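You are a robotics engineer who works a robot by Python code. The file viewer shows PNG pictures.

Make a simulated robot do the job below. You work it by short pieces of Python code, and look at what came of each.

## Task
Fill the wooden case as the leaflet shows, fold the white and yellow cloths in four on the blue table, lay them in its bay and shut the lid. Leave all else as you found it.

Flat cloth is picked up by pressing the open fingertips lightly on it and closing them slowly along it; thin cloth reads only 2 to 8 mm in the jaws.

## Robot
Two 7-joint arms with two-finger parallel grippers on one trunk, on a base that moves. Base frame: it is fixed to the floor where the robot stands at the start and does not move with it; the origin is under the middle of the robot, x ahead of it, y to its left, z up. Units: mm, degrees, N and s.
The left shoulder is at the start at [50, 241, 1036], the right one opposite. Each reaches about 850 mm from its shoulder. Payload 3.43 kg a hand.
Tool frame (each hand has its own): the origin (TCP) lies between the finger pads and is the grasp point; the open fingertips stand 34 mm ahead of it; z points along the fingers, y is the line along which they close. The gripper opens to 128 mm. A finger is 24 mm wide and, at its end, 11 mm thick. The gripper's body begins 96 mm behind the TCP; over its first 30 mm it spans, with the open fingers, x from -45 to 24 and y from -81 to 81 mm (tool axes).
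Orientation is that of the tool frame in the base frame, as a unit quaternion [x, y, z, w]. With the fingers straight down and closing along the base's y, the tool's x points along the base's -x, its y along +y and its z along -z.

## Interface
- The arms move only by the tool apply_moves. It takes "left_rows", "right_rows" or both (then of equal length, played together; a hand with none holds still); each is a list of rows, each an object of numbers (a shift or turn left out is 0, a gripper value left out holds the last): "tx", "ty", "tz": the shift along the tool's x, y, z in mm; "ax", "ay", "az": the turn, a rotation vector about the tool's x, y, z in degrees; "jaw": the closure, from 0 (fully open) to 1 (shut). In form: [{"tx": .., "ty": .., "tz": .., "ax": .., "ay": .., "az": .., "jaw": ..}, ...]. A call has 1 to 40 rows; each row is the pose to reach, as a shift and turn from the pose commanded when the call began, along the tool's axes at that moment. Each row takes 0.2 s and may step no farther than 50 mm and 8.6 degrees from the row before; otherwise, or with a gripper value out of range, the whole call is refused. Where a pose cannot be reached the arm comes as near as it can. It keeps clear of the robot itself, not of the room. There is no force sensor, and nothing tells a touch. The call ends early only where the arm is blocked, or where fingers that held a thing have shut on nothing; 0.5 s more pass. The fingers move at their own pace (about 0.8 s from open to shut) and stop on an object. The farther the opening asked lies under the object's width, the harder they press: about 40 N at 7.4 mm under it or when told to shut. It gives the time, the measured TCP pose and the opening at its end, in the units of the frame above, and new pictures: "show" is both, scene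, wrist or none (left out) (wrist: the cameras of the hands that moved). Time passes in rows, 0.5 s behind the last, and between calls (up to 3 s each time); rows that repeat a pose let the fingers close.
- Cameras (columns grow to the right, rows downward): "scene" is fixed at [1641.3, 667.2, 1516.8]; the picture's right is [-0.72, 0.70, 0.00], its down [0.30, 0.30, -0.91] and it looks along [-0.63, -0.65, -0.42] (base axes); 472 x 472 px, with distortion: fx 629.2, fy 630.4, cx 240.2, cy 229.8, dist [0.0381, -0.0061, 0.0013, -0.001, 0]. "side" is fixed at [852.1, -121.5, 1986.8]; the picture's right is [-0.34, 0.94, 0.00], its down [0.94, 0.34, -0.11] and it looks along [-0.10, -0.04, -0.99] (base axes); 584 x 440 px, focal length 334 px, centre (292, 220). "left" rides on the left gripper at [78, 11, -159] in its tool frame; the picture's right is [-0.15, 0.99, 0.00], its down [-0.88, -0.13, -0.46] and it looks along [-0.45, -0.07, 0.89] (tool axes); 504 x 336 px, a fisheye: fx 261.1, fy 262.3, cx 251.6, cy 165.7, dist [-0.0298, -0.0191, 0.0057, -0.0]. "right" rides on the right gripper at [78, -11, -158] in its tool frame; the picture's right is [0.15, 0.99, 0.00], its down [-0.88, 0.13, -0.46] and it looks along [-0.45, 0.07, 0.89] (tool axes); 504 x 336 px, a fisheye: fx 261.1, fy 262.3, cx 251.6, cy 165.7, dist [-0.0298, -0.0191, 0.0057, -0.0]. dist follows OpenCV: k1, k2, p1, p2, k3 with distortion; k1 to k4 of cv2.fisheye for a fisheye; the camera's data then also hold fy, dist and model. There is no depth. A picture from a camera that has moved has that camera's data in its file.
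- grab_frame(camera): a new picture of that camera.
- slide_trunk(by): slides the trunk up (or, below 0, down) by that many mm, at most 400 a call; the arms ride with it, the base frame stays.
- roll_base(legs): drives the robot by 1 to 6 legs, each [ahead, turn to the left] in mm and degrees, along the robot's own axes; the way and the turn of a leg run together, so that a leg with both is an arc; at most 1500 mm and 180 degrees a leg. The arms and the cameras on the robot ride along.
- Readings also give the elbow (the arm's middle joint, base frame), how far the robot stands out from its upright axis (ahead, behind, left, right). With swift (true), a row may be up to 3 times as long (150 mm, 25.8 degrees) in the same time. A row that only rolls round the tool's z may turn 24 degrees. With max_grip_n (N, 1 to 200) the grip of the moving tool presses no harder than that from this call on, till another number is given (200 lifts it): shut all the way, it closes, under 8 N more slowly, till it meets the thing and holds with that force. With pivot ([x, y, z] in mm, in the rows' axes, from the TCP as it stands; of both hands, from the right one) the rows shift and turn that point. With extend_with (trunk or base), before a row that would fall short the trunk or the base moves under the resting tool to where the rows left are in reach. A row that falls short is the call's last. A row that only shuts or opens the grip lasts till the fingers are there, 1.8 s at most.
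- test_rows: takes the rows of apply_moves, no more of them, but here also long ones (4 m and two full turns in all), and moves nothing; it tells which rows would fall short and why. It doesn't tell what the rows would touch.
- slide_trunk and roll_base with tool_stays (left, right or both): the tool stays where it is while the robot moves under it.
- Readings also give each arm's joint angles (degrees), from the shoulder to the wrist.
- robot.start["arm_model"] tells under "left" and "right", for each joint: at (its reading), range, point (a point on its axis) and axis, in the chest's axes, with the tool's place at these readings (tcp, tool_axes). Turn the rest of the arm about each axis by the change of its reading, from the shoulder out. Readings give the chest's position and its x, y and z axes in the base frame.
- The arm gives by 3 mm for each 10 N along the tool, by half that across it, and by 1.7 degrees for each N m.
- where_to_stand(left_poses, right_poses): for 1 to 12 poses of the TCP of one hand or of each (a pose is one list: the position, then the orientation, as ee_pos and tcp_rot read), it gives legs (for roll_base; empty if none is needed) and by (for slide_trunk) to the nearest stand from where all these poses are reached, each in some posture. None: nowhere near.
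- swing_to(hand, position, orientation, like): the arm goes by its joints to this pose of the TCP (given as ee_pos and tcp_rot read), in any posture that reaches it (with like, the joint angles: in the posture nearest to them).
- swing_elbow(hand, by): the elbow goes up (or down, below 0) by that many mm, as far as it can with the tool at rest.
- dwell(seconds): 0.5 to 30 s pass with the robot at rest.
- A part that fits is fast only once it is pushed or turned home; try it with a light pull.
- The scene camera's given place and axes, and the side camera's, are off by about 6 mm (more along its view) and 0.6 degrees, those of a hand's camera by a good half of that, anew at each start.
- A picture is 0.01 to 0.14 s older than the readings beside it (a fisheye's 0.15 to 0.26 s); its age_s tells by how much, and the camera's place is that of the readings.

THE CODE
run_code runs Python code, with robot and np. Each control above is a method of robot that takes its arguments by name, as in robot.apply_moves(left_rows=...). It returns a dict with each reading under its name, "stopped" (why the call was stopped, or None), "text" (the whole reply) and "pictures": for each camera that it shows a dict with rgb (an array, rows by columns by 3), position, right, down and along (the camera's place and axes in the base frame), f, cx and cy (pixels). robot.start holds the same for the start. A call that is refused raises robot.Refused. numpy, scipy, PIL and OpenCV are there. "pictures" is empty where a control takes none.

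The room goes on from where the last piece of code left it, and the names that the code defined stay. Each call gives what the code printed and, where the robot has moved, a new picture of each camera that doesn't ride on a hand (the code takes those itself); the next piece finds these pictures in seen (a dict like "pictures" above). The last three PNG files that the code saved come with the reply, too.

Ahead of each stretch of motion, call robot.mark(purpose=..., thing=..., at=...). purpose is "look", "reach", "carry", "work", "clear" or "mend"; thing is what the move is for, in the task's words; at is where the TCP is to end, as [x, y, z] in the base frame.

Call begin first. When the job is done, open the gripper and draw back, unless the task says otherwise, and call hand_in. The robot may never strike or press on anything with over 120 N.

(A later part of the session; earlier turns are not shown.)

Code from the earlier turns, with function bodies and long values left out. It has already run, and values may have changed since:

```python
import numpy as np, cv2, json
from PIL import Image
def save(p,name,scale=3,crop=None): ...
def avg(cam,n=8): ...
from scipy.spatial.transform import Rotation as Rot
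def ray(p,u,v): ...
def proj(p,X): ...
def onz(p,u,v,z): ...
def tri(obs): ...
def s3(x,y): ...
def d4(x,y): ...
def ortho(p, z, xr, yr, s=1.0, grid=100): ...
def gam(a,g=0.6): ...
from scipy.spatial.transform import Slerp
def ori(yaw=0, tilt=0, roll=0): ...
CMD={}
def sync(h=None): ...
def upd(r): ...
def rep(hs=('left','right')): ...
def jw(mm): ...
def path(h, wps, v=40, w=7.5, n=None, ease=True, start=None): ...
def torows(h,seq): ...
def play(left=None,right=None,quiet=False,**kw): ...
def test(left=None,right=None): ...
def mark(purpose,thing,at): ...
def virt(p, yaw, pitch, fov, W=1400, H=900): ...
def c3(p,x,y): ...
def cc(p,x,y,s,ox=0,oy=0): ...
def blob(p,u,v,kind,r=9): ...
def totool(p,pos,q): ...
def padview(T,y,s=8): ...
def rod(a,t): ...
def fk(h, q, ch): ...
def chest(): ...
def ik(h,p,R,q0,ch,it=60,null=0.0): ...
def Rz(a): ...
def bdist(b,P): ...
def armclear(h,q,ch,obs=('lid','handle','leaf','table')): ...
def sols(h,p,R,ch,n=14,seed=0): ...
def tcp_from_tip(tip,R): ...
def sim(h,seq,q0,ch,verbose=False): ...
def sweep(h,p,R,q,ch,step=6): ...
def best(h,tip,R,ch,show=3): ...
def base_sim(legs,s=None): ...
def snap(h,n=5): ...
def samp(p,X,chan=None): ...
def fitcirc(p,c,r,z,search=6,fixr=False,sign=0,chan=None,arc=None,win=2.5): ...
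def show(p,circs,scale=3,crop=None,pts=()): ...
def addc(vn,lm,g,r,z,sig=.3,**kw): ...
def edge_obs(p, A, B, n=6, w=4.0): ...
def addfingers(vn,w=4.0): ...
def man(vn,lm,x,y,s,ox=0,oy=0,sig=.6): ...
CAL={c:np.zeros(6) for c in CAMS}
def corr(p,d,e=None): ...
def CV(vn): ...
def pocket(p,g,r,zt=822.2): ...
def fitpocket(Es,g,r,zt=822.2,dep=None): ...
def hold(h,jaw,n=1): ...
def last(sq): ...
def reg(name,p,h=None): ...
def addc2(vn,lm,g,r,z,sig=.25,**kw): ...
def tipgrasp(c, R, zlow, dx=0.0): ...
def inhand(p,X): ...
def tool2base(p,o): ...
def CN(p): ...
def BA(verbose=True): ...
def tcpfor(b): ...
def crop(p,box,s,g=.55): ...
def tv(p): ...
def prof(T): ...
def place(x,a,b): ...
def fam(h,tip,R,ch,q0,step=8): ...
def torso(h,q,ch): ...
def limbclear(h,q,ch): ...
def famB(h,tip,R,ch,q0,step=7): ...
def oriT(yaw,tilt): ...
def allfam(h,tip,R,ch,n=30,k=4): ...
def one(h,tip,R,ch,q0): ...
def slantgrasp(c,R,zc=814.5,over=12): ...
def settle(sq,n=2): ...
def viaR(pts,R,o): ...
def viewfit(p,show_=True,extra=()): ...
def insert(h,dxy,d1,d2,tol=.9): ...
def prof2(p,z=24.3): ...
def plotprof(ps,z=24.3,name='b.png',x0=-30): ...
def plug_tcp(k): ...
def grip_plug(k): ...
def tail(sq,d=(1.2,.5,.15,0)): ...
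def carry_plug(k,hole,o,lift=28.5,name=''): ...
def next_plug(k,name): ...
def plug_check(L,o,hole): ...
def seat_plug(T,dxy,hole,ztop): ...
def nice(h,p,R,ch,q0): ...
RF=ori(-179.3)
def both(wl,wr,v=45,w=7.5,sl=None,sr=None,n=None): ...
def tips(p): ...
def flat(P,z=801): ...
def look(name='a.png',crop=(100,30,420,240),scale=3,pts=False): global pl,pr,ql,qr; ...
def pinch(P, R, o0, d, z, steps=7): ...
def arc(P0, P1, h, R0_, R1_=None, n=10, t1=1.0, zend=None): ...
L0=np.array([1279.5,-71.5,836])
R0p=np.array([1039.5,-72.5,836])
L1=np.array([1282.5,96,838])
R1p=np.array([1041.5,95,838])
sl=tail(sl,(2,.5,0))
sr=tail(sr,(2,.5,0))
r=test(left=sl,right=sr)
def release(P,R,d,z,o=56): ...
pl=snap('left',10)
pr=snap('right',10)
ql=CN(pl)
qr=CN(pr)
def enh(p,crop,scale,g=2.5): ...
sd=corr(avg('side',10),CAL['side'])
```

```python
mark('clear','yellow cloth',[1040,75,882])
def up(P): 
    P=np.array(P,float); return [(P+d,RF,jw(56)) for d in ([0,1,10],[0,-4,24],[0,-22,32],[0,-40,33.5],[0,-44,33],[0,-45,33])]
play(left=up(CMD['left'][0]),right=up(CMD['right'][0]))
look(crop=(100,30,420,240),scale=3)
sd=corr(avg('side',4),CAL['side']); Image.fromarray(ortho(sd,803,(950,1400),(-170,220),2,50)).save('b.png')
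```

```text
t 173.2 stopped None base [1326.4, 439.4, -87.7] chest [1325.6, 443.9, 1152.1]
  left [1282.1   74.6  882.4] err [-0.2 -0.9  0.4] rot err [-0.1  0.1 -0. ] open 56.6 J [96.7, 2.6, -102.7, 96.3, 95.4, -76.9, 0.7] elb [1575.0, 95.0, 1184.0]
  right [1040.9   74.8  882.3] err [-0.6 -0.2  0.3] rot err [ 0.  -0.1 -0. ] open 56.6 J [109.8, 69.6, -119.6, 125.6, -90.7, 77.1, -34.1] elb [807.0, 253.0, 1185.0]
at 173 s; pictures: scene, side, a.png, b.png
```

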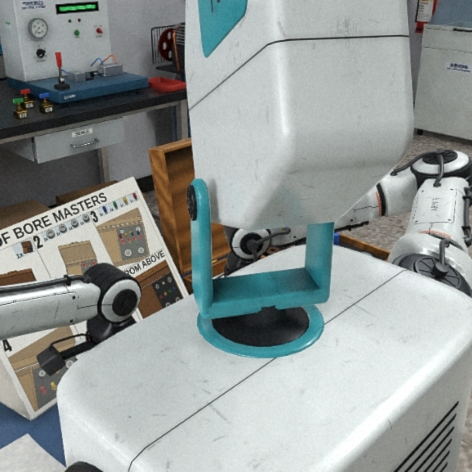

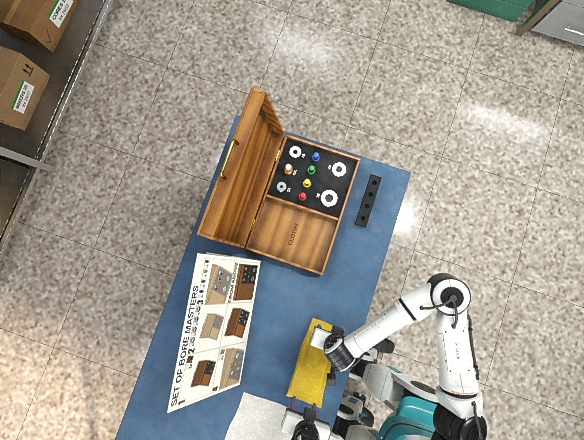

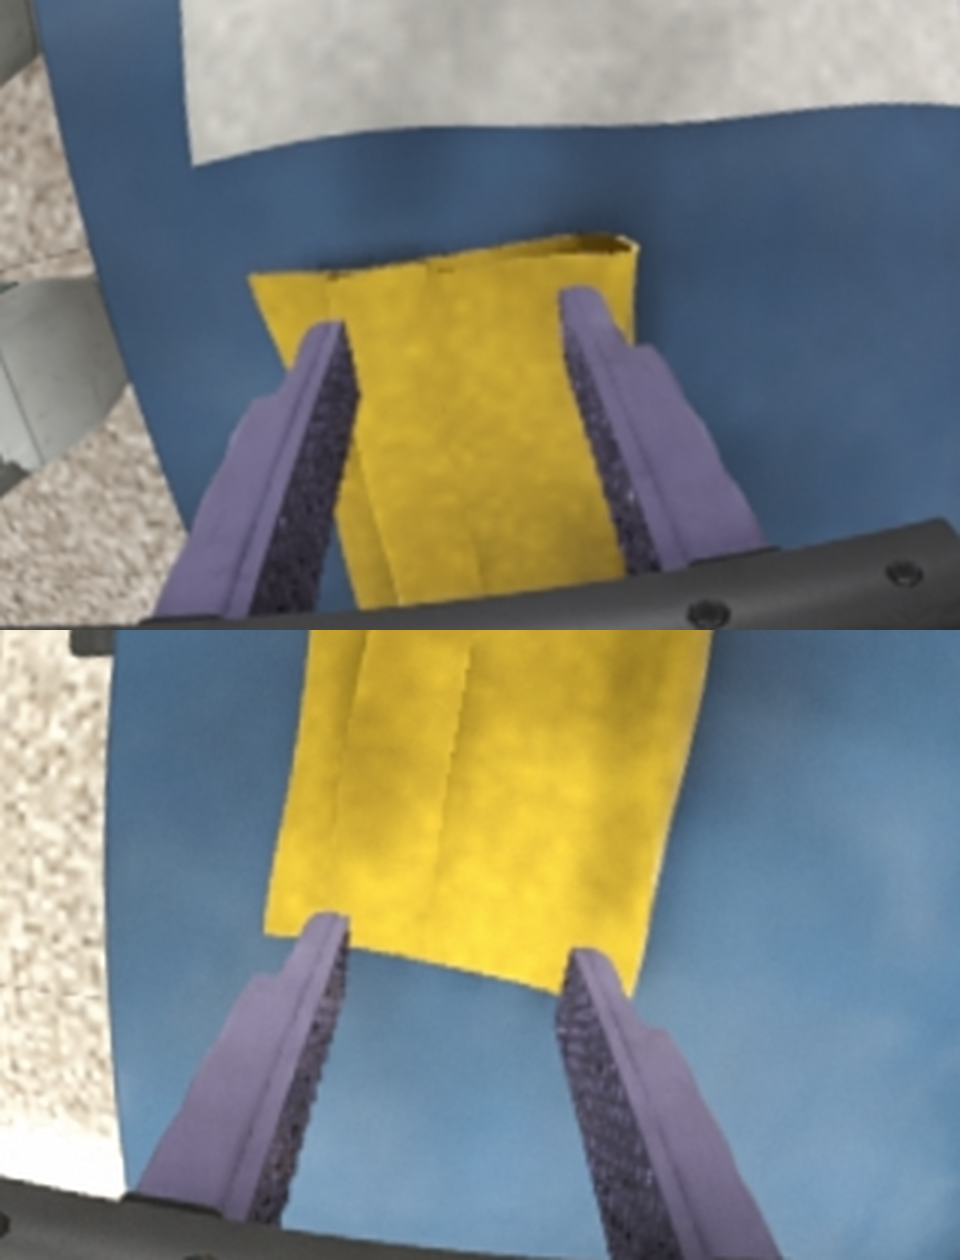

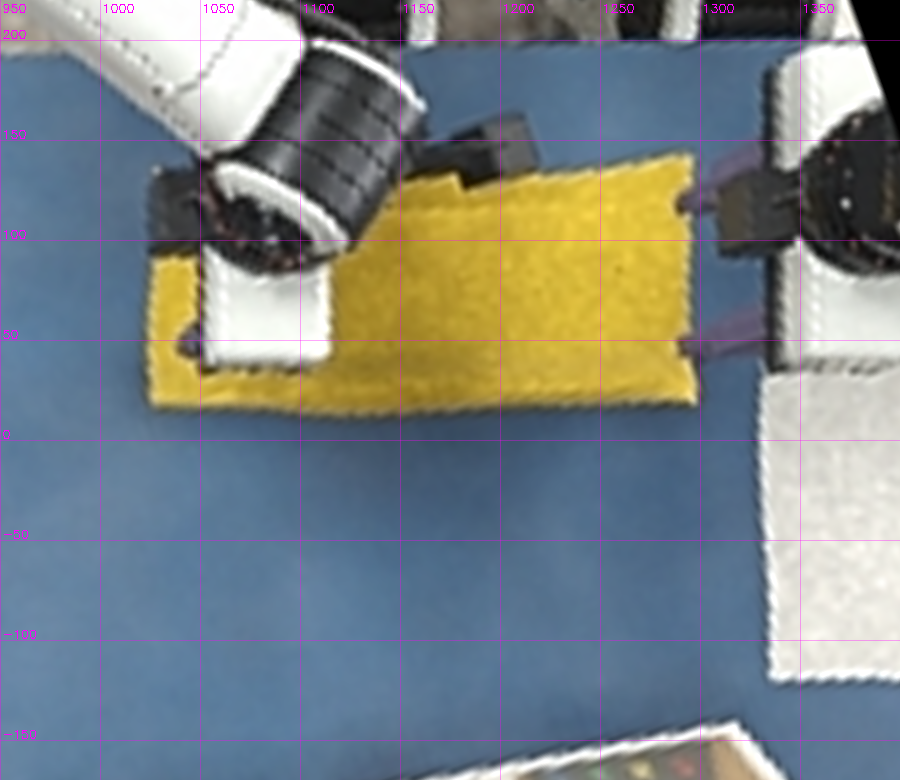

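```python
def sidept(x,y,z=803):
    u,v=proj(sd,np.array([x,y,z])); return (sd,u,v)
print(tri([cc(ql,637,256,3,100,30),sidept(1298,18.5)]))
print(tri([cc(qr,634,996-630,3,100,30),sidept(1025,17.5)]))
print(tri([cc(ql,249,275,3,100,30),sidept(1296,143)]))
for z in (803,815,825): print(z,onz(ql,*cc(ql,637,256,3,100,30)[1:],z),onz(qr,*cc(qr,634,366,3,100,30)[1:],z))
Image.fromarray(enh(pl,(260,95,330,135),14,1.5)).save('a.png')
```

```text
(array([1291.4,   17.4,  819.3]), [0.9, 0.9])
(array([1024.9,   15.1,  811.6]), [1.8, 1.8])
(array([1296.4,  142.8,  801.7]), [0.4, 0.4])
803 [1286.    14.9  803. ] [1022.6   10.8  803. ]
815 [1289.7   17.4  815. ] [1027.5   14.8  815. ]
825 [1292.8   19.5  825. ] [1031.5   18.   825. ]
at 173 s; pictures: a.png
```

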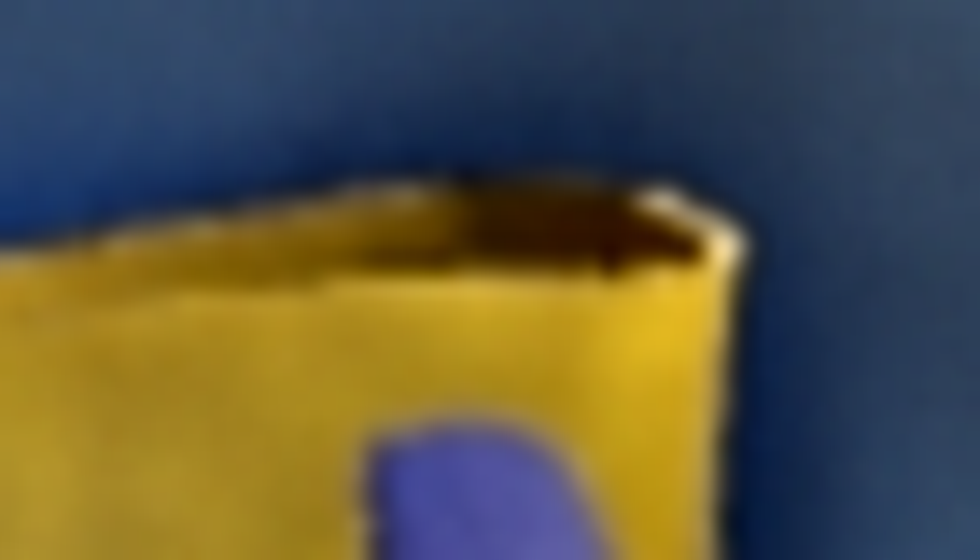

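```python
AL=np.array([1280.5,25.5,838]); AR=np.array([1039.,25,838])
mark('mend','yellow cloth',AR)
sl,sr=both([(AL+[0,4,34],RF,jw(50)),(AL+[0,0,12],RF,jw(46)),(AL,RF,jw(46))],[(AR+[0,4,34],RF,jw(50)),(AR+[0,0,12],RF,jw(46)),(AR,RF,jw(46))],v=20)
sl=tail(sl,(1.5,0)); sr=tail(sr,(1.5,0))
play(left=sl,right=sr)
look(crop=(130,60,400,220),scale=3)
```

```text
t 175.2 stopped None base [1326.4, 439.4, -87.7] chest [1325.6, 443.9, 1152.3]
  left [1280.1   24.6  838.2] err [-0.4 -0.9  0.2] rot err [-0.   0.2 -0. ] open 45.3 J [91.2, 0.2, -105.8, 83.4, 93.2, -74.3, -9.0] elb [1563.0, 93.0, 1153.0]
  right [1038.3   24.8  837.6] err [-0.7 -0.2 -0.4] rot err [ 0.2 -0.1 -0. ] open 45.5 J [101.8, 61.8, -119.6, 112.6, -91.9, 70.3, -38.9] elb [828.0, 214.0, 1176.0]
at 175 s; pictures: scene, side, a.png
```

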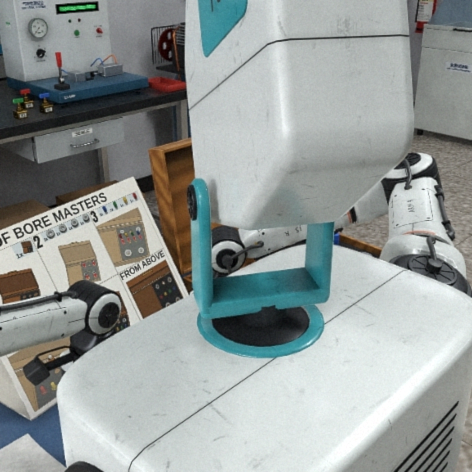

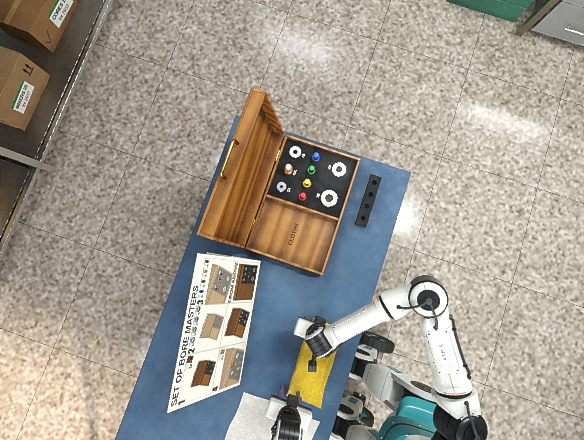

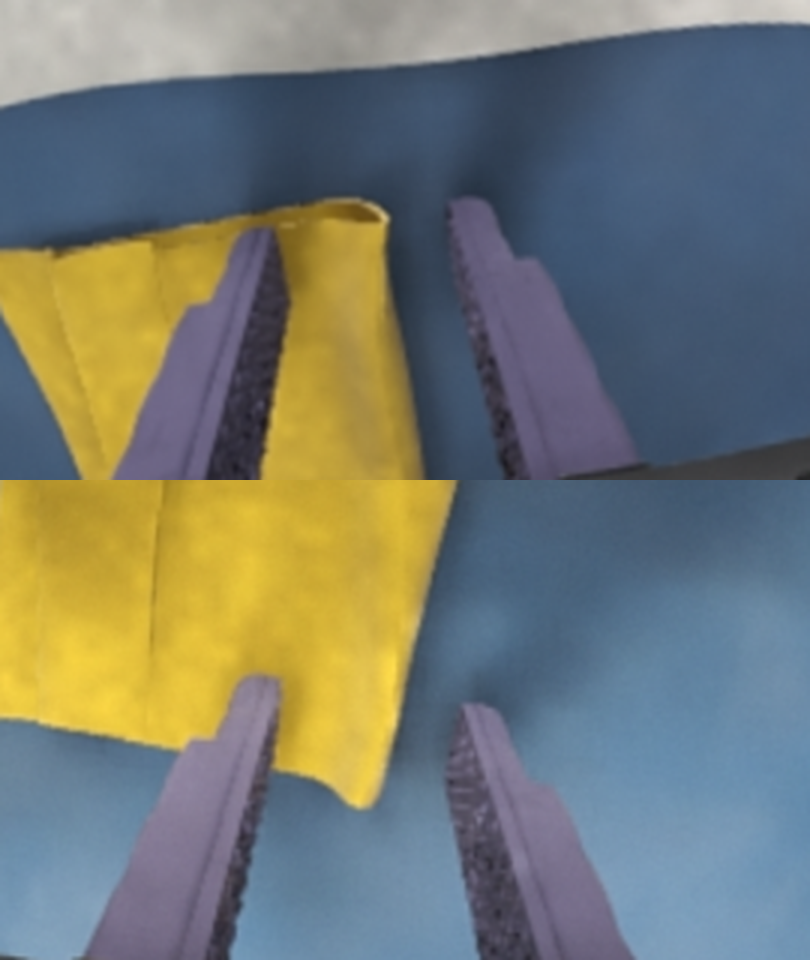

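```python
mark('mend','yellow cloth',AR+[0,18,0])
play(left=pinch(AL,RF,46,(0,.85),836.8,steps=5),right=pinch(AR,RF,46,(0,.85),836.8,steps=5))
look(crop=(130,60,400,220),scale=3)
```

```text
t 176.8 stopped None base [1326.4, 439.4, -87.7] chest [1325.6, 443.9, 1152.2]
  left [1280.6   42.9  837.4] err [ 0.1 -0.4  0.6] rot err [-0.   0.2 -0. ] open 2.8 J [91.4, 0.9, -105.9, 87.7, 92.1, -74.0, -5.3] elb [1567.0, 93.0, 1154.0]
  right [1038.5   42.3  837.2] err [-0.5 -0.5  0.4] rot err [ 0.1 -0.1 -0. ] open 2.8 J [102.0, 64.2, -119.9, 116.6, -93.8, 70.6, -36.8] elb [821.0, 224.0, 1174.0]
at 177 s; pictures: scene, side, a.png
```

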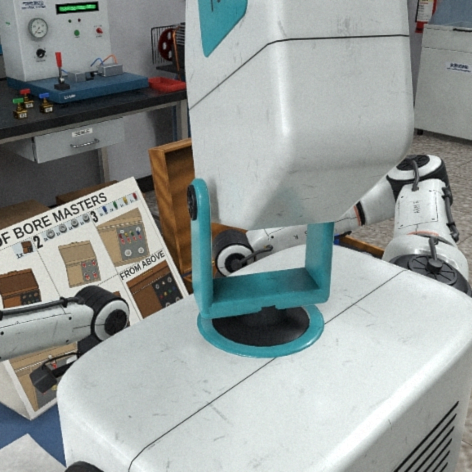

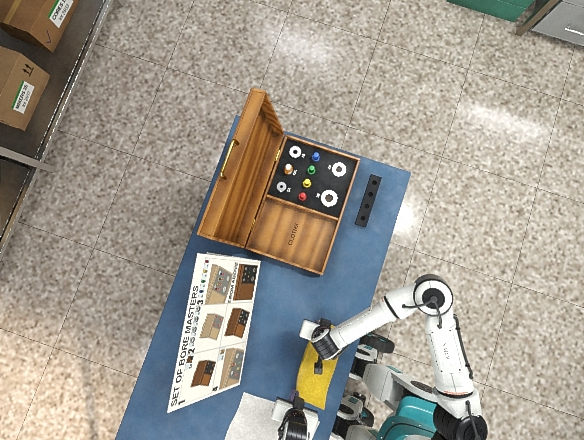

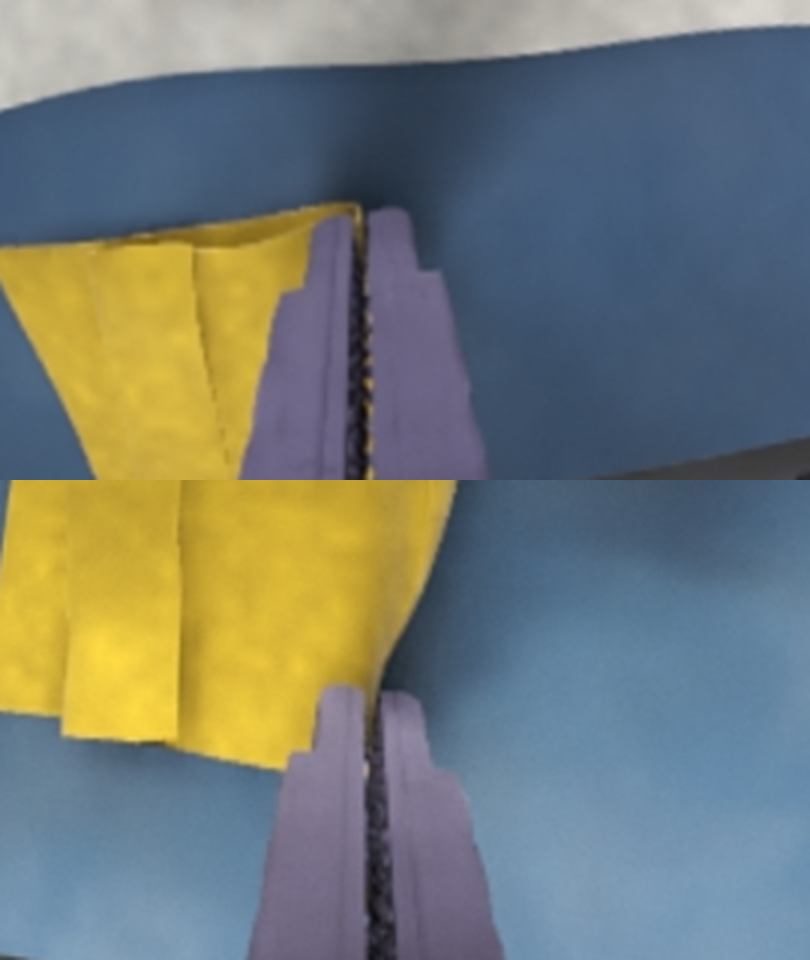

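```python
PL0=CMD['left'][0].copy(); PR0=CMD['right'][0].copy()
w=lambda P:[(P+[0,6,50],RF,None),(P+[0,30,115],RF,None),(P+[0,48,142],RF,None)]
sl,sr=both(w(PL0),w(PR0),v=30); sl=tail(sl,(-1.5,-.5,-.1,0)); sr=tail(sr,(-1.5,-.5,-.1,0))
r=test(left=sl,right=sr)
if 'every row' in r['text']:
    mark('mend','yellow cloth',sr[-1][0])
    play(left=sl,right=sr)
    look(crop=(100,0,420,220),scale=3)
    save(avg('side',4),'b.png',6,(260,300,420,440))
```

```text
every row is in reach
t 178.9 stopped None base [1326.4, 439.4, -87.7] chest [1325.6, 443.9, 1152.5]
  left [1280.5   91.3  978.6] err [ 0.  -0.  -0.2] rot err [-0.   0.2 -0. ] open 2.8 J [105.6, 3.8, -93.7, 98.5, 105.0, -85.0, 1.9] elb [1581.0, 104.0, 1235.0]
  right [1038.3   90.4  978.8] err [-0.7 -0.4  0. ] rot err [ 0.1 -0.1 -0. ] open 2.8 J [121.8, 72.5, -112.0, 127.7, -77.4, 91.1, -34.9] elb [801.0, 275.0, 1205.0]
at 181 s; pictures: scene, side, a.png, b.png
```

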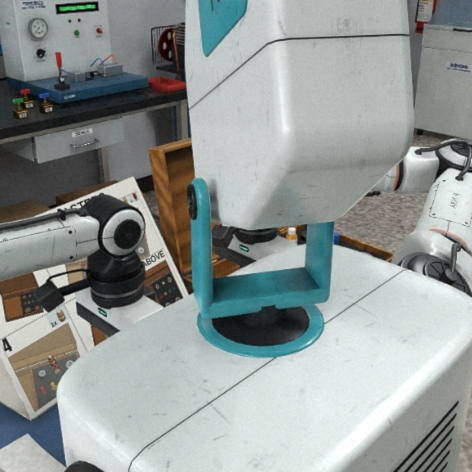

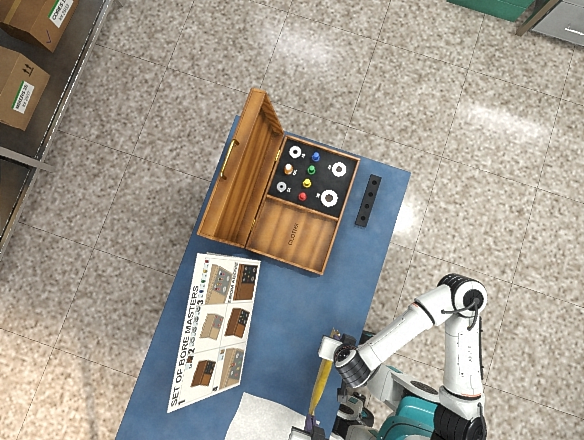

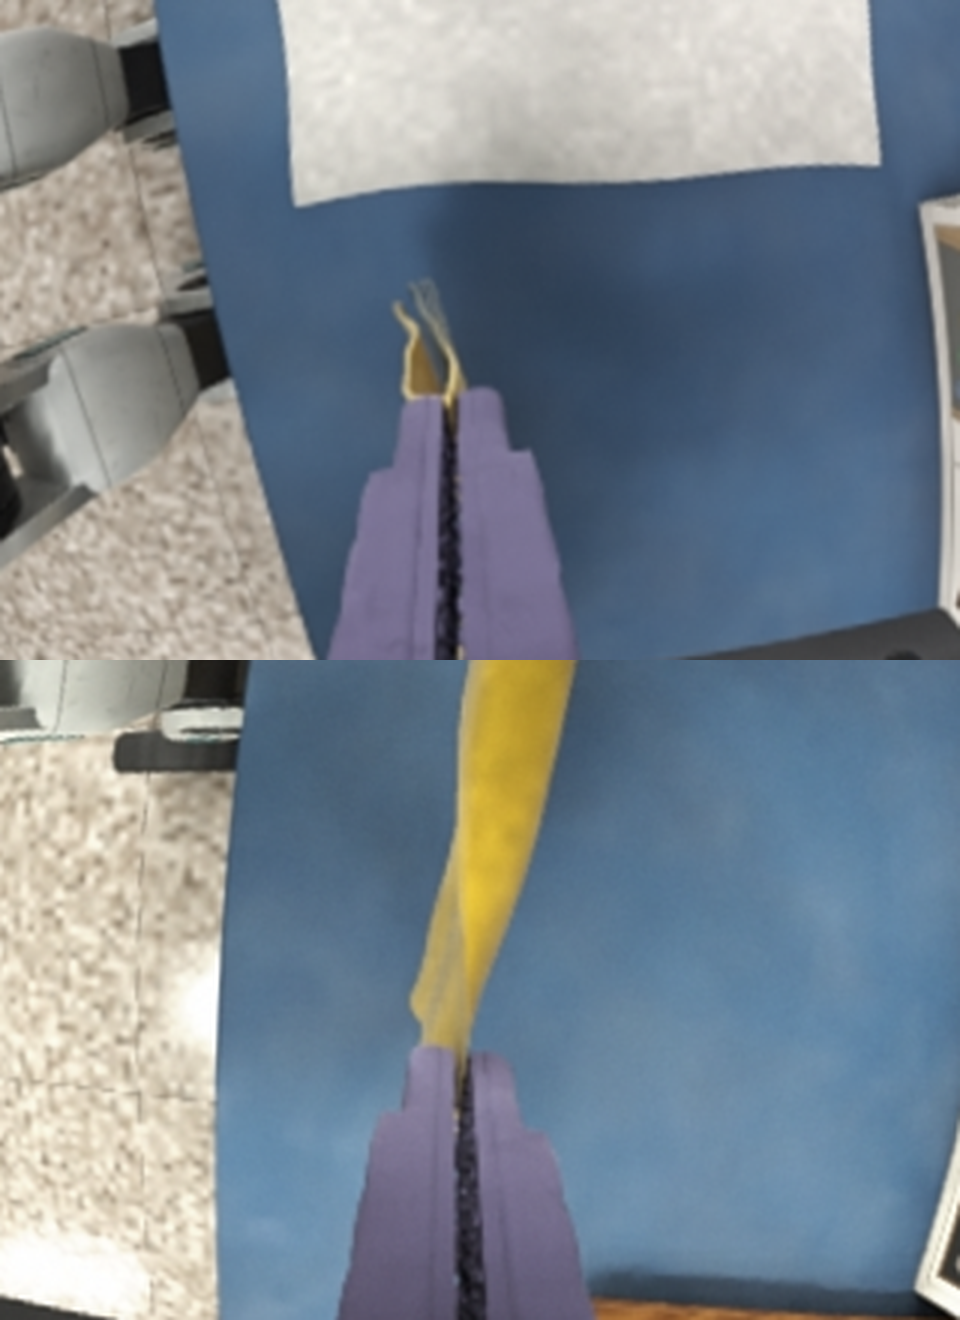

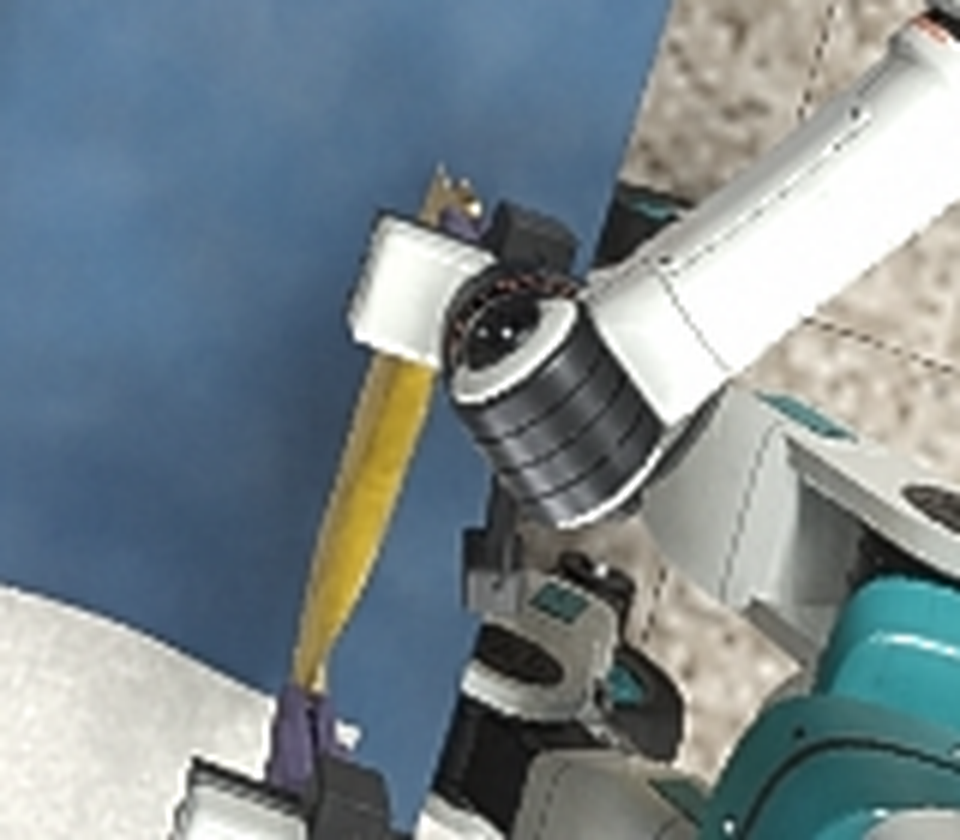

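```python
pl=snap('left',12); pr=snap('right',12); ql=CN(pl); qr=CN(pr)
t=pl['tcp']
pts=[np.array([1295,t[1],z]) for z in range(950,800,-20)]
print([np.round(proj(ql,X),1) for X in pts])
im=show(ql,[],scale=16,crop=(220,82,270,142),pts=pts); 
im2=show(qr,[],scale=8,crop=(215,30,305,150))
Image.fromarray(np.hstack([im,im2])).save('a.png')
save(avg('side',12),'b.png',14,(310,318,360,360))
```

```text
[array([249.4, 128.3]), array([249.5, 120.6]), array([249.6, 114.1]), array([249.7, 108.6]), array([249.8, 103.9]), array([249.9,  99.8]), array([250. ,  96.2]), array([250.,  93.])]
at 181 s; pictures: a.png, b.png
```

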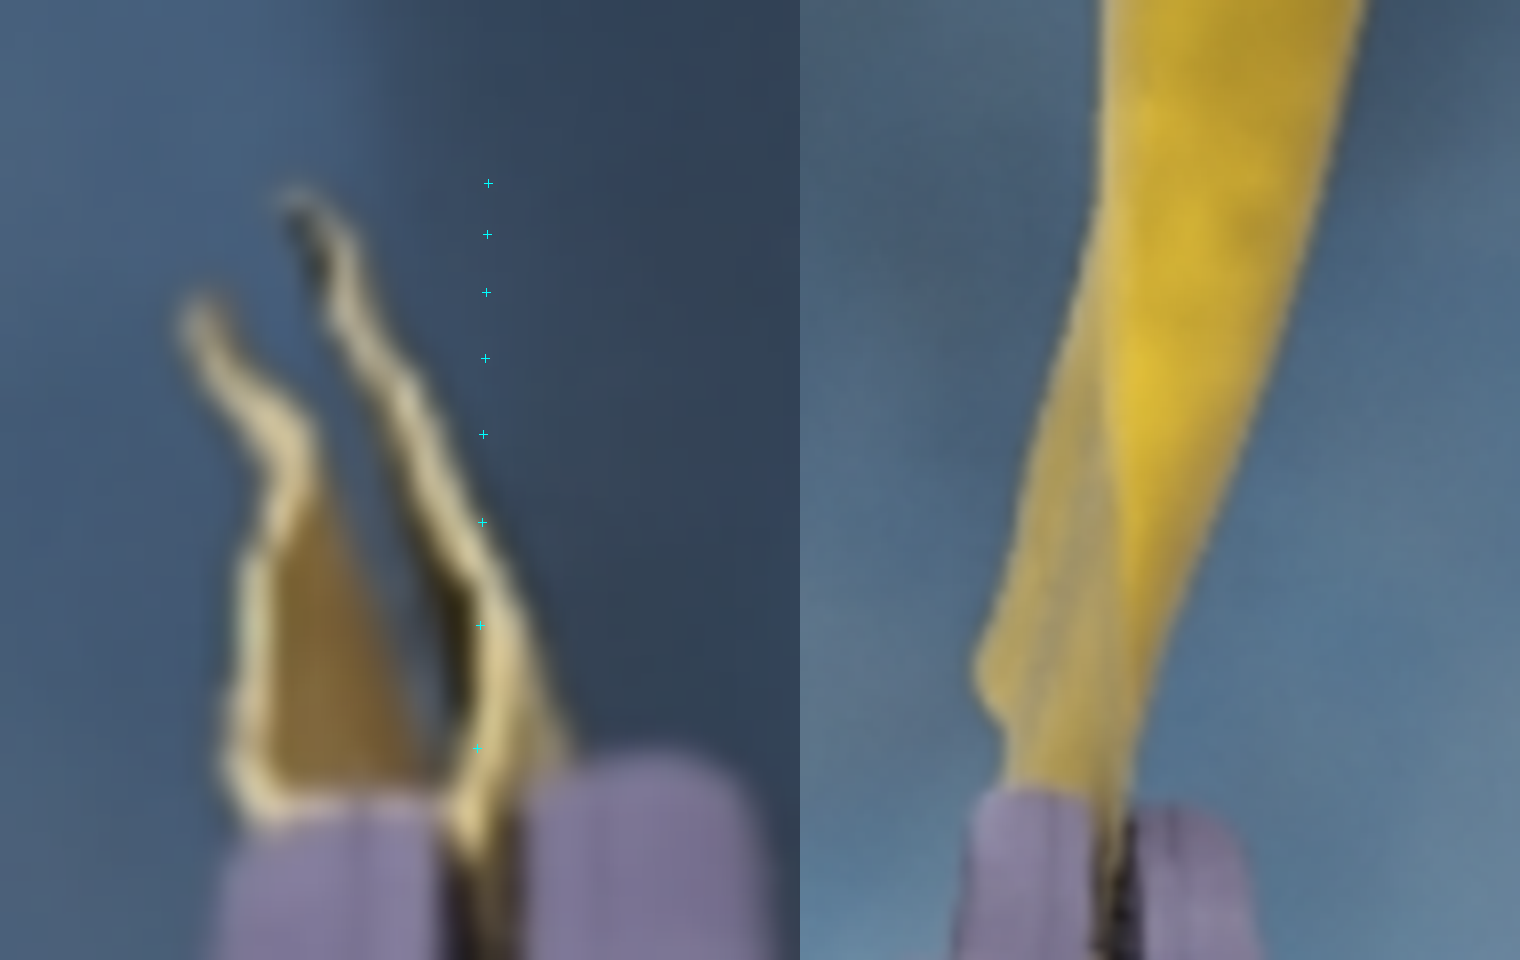

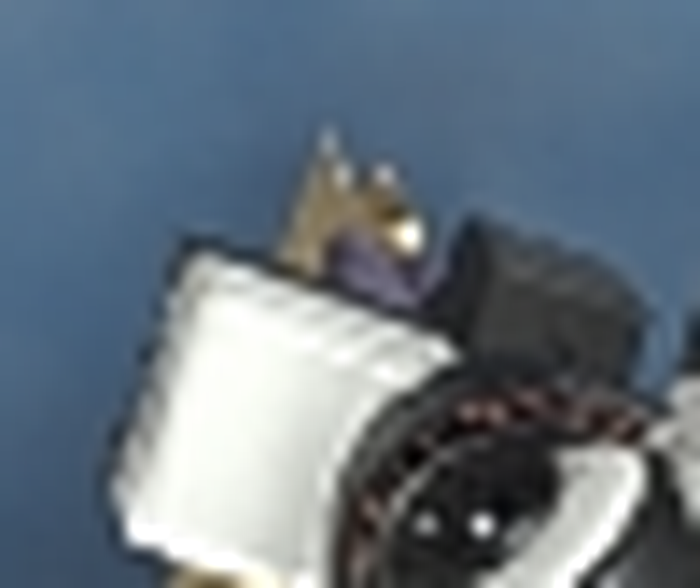

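```python
S=avg('side',16); sd=corr(S,CAL['side'])
for X in [(1025,91,945),(1025,103,943),(1025,105,900),(1025,110,868),(1025,110,834),(1025,91,834)]: print(X,np.round(proj(sd,np.array(X,float)),1))
def atx(p,u,v,x):
    d=ray(p,u,v); return p['position']+d*(x-p['position'][0])/d[0]
for nm,(a,b) in dict(far=(328,135),g=(342,175),near=(385,178),sh=(408,232)).items():
    c=cc(sd,a,b,14,310,318); print(nm,np.round(atx(sd,c[1],c[2],1026)),np.round(atx(sd,c[1],c[2],1022)))
for nm,(a,b) in dict(far=(300,195),far2=(350,250),far3=(410,390),far4=(500,600),near=(195,305),n2=(300,430),n3=(255,570),n4=(245,790)).items():
    c=cc(ql,a,b,16,220,82); print(nm,[np.round(atx(ql,c[1],c[2],x)) for x in (1290,1294,1298)])
Image.fromarray(enh(S,(315,315,355,350),22,1.6)).save('b.png')
```

```text
(1025, 91, 945) [337.9 334.2]
(1025, 103, 943) [341.5 335.4]
(1025, 105, 900) [340.1 332.4]
(1025, 110, 868) [340.2 330.7]
(1025, 110, 834) [338.7 328.5]
(1025, 91, 834) [333.4 326.5]
far [1026.   89.  844.] [1022.   84.  870.]
g [1026.   86.  892.] [1022.   81.  917.]
near [1026.   99.  874.] [1022.   94.  900.]
sh [1026.   96.  933.] [1022.   91.  957.]
far [array([1290.,  109.,  778.]), array([1294.,  107.,  799.]), array([1298.,  106.,  820.])]
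far2 [array([1290.,  103.,  805.]), array([1294.,  102.,  824.]), array([1298.,  101.,  843.])]
far3 [array([1290.,   97.,  856.]), array([1294.,   96.,  872.]), array([1298.,   95.,  888.])]
far4 [array([1290.,   91.,  909.]), array([1294.,   90.,  923.]), array([1298.,   90.,  936.])]
near [array([1290.,  115.,  818.]), array([1294.,  113.,  836.]), array([1298.,  111.,  855.])]
n2 [array([1290.,  105.,  863.]), array([1294.,  103.,  879.]), array([1298.,  102.,  895.])]
n3 [array([1290.,  106.,  896.]), array([1294.,  105.,  910.]), array([1298.,  103.,  924.])]
n4 [array([1290.,  104.,  937.]), array([1294.,  103.,  949.]), array([1298.,  102.,  960.])]
at 181 s; pictures: b.png
```

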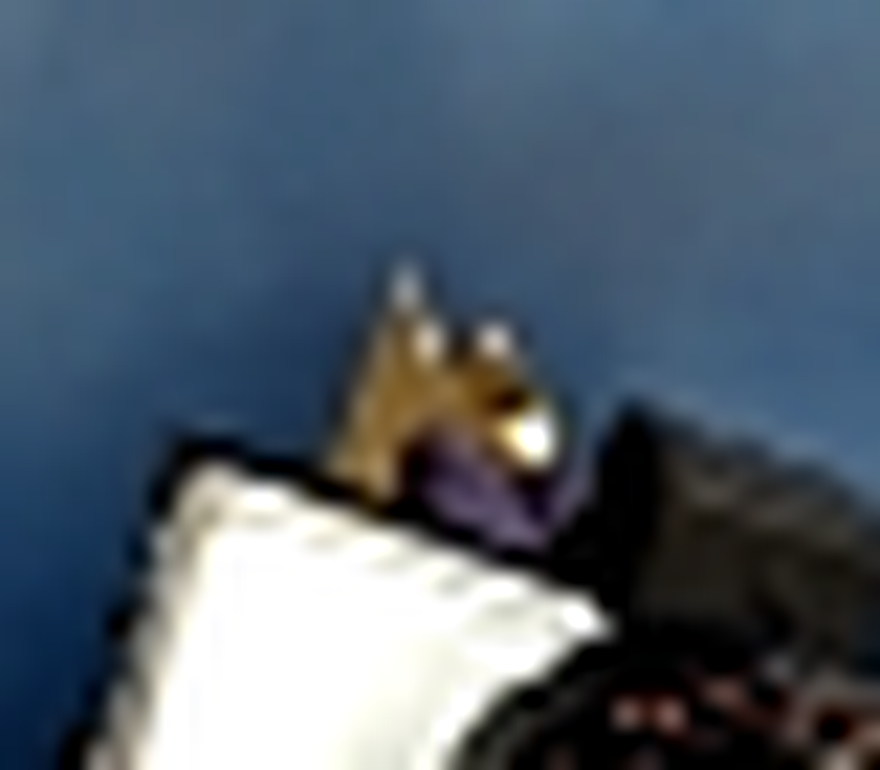

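```python
PL=CMD['left'][0].copy(); PR=CMD['right'][0].copy()
mark('mend','yellow cloth',PR-[3,0,0])
play(left=[(PL+[d,0,0],RF,1.0) for d in(1.2,2.4,2.9,3)],right=[(PR-[d,0,0],RF,1.0) for d in(1.2,2.4,2.9,3)])
def prof():
    global pl,pr,ql,qr
    pl=snap('left',8); pr=snap('right',8); ql=CN(pl); qr=CN(pr)
    t=pl['tcp']; pts=[np.array([t[0]+14.5,t[1],z]) for z in np.arange(t[2]-34,t[2]-180,-20)]
    im=show(ql,[],scale=12,crop=(215,72,285,152),pts=pts); im2=show(qr,[],scale=6,crop=(205,0,325,160))
    Image.fromarray(np.hstack([im,im2])).save('a.png')
    save(avg('side',8),'b.png',6,(260,300,420,440))
prof()
```

```text
t 181.5 stopped None base [1326.4, 439.4, -87.7] chest [1325.6, 443.9, 1152.5]
  left [1282.9   91.   979.2] err [-0.6 -0.3  0.4] rot err [-0.   0.3 -0. ] open 2.8 J [105.6, 4.3, -93.7, 98.9, 105.0, -84.9, 1.8] elb [1584.0, 103.9, 1235.0]
  right [1036.5   90.3  978.7] err [ 0.5 -0.5 -0.1] rot err [ 0.1 -0.2 -0. ] open 2.8 J [121.8, 72.9, -112.0, 127.6, -77.5, 91.2, -35.3] elb [800.0, 276.0, 1204.0]
at 182 s; pictures: scene, side, a.png, b.png
```

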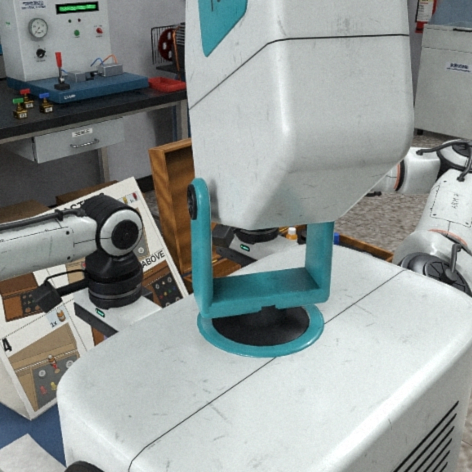

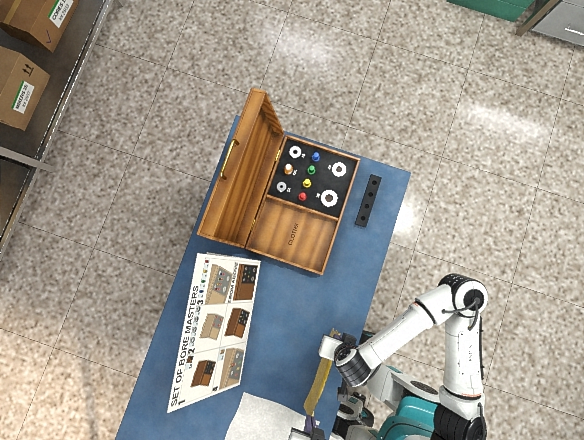

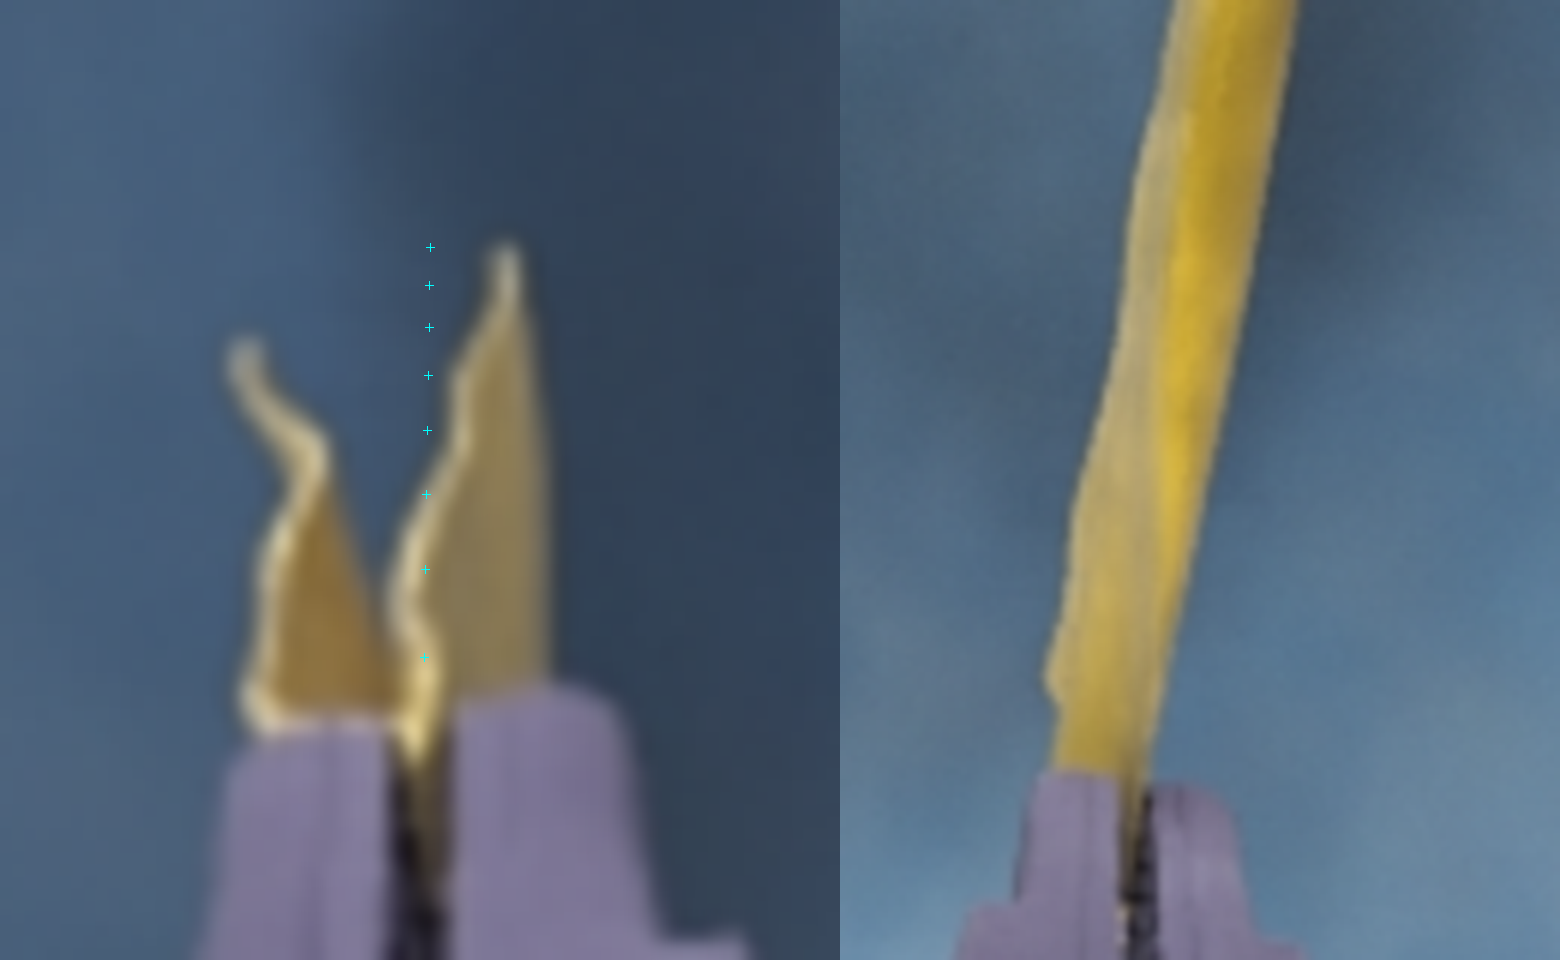

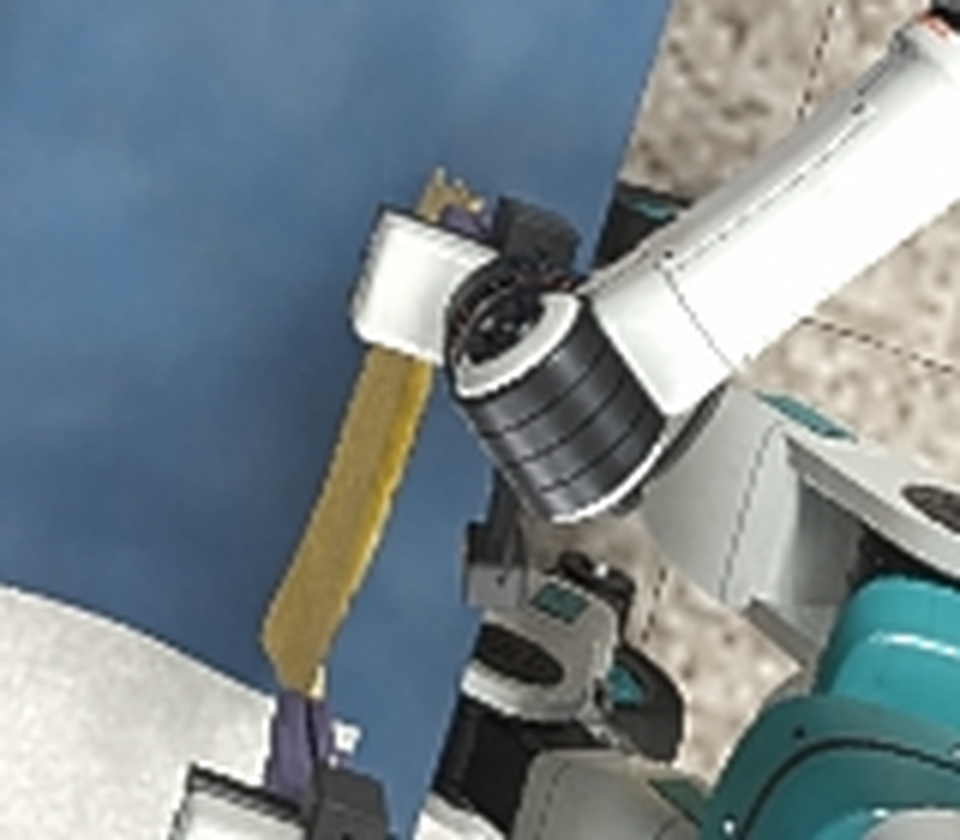

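```python
xl,xr=1282.8,1036.8
def ww(x): return [(np.array([x,80,945.]),RF,None),(np.array([x,40,903.]),RF,None),(np.array([x,-2,868.]),RF,None),(np.array([x,-22,856.]),RF,None)]
sl,sr=both(ww(xl),ww(xr),v=24); sl=tail(sl,(1,.3,0)); sr=tail(sr,(1,.3,0))
r=test(left=sl,right=sr)
if 'every row' in r['text']:
    mark('mend','yellow cloth',sr[-1][0])
    play(left=sl,right=sr)
    look(crop=(60,0,380,220),scale=3)
    sd=corr(avg('side',4),CAL['side']); Image.fromarray(ortho(sd,803,(950,1400),(-170,220),2,50)).save('b.png')
```

```text
every row is in reach
t 184.5 stopped None base [1326.4, 439.4, -87.7] chest [1325.6, 443.9, 1151.1]
  left [1282.7  -22.5  856.2] err [-0.1 -0.5  0.2] rot err [ 0.1  0.2 -0.1] open 2.8 J [91.5, -1.4, -103.4, 72.3, 95.8, -77.4, -18.8] elb [1554.0, 93.0, 1154.0]
  right [1037.   -22.5  856.4] err [ 0.2 -0.5  0.4] rot err [ 0.2 -0.2 -0. ] open 2.8 J [103.3, 56.2, -118.2, 102.0, -85.9, 71.8, -45.2] elb [846.0, 191.0, 1185.0]
at 185 s; pictures: scene, side, a.png, b.png
```

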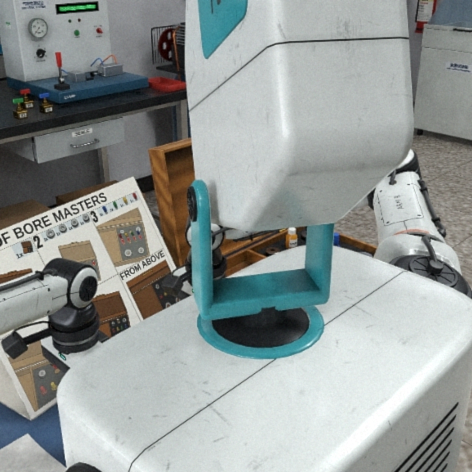

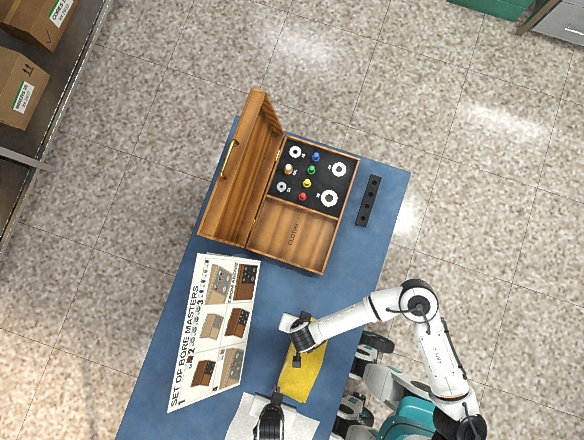

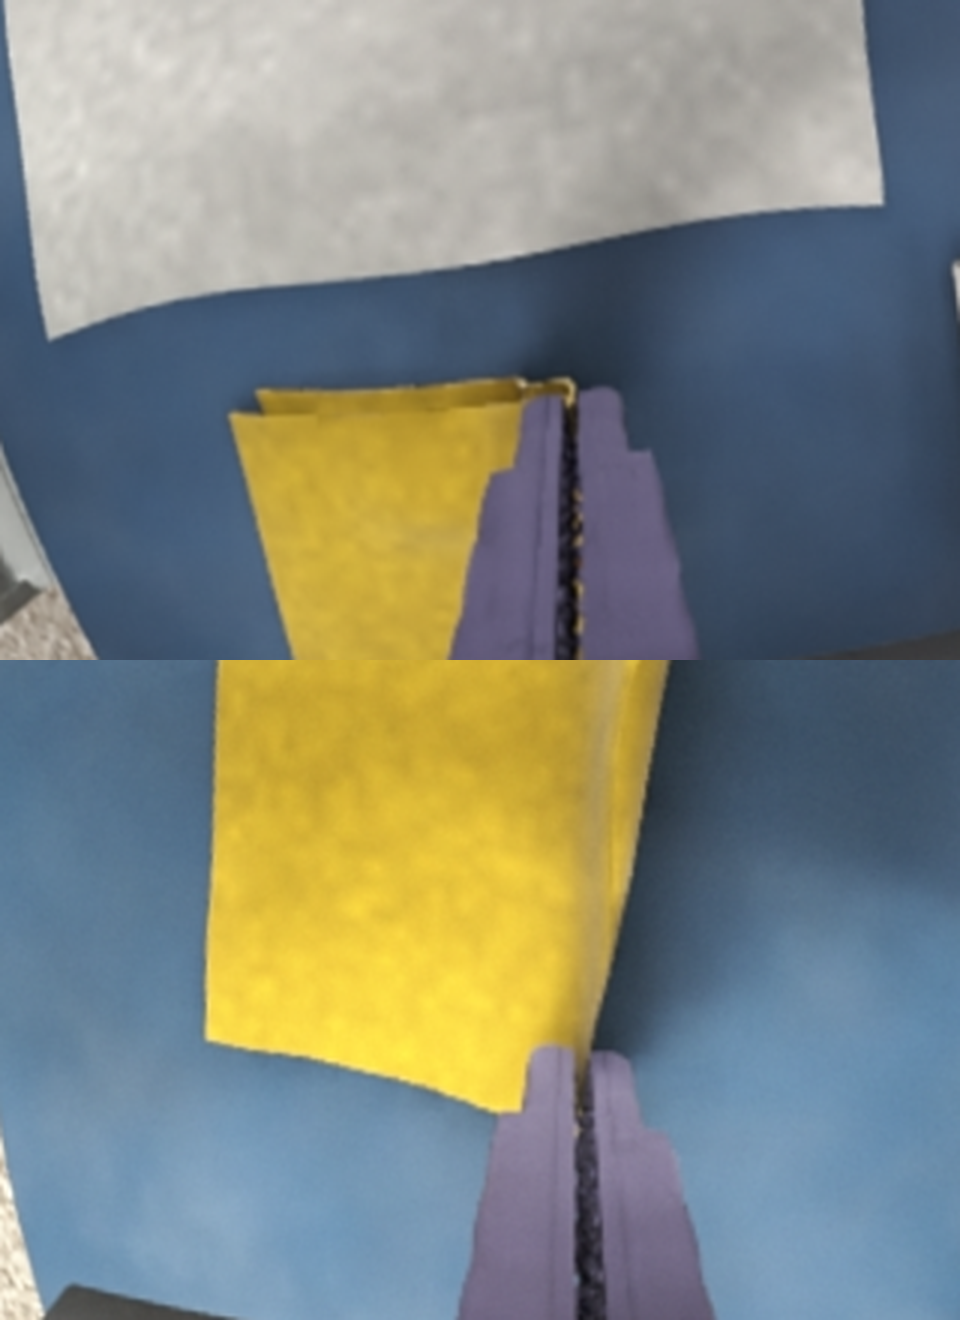

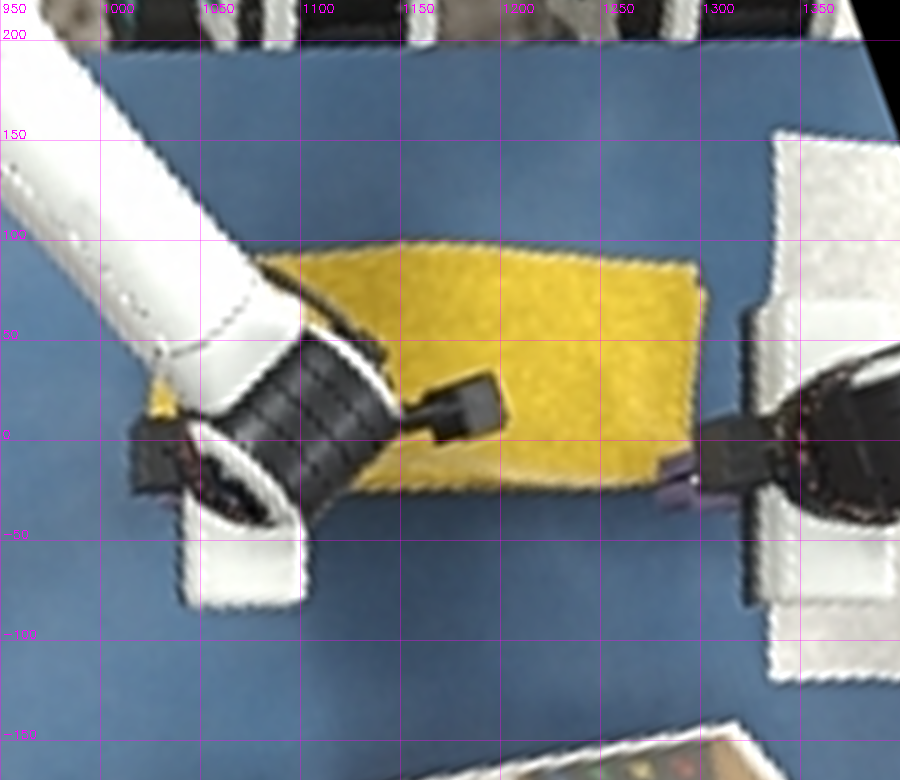

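```python
def laydown(P,R,d,o=40,rise=45):
    d=np.array([d[0],d[1],0.]); P=np.array(P,float)
    return [(P-d*3+[0,0,5],R,1.0),(P,R,1.0),(P+d*5,R,jw(16)),(P+d*(o/2-2)+[0,0,1],R,jw(o)),(P+d*(o/2+4)+[0,0,8],R,jw(o)),(P+d*(o/2+8)+[0,0,28],R,jw(o)),(P+d*(o/2+8)+[0,0,rise-1],R,jw(o)),(P+d*(o/2+8)+[0,0,rise],R,jw(o))]
mark('clear','yellow cloth',[xr,-60,890])
play(left=laydown((xl,-32,844),RF,(0,-1)),right=laydown((xr,-32,844),RF,(0,-1)))
look(crop=(60,0,380,220),scale=3)
sd=corr(avg('side',4),CAL['side']); Image.fromarray(ortho(sd,803,(950,1400),(-170,220),2,50)).save('b.png')
```

```text
t 186.6 stopped None base [1326.4, 439.4, -87.7] chest [1325.7, 443.9, 1152.4]
  left [1282.6  -60.6  889.7] err [-0.2 -0.6  0.7] rot err [-0.1  0.2 -0. ] open 39.8 J [93.4, -4.4, -101.3, 61.3, 98.6, -81.4, -26.9] elb [1537.0, 95.0, 1167.0]
  right [1036.7  -60.5  888.9] err [-0.1 -0.5 -0.1] rot err [-0.1  0.2 -0. ] open 39.8 J [104.9, 51.8, -115.9, 93.3, -81.6, 75.5, -49.9] elb [863.0, 174.0, 1197.0]
at 187 s; pictures: scene, side, a.png, b.png
```

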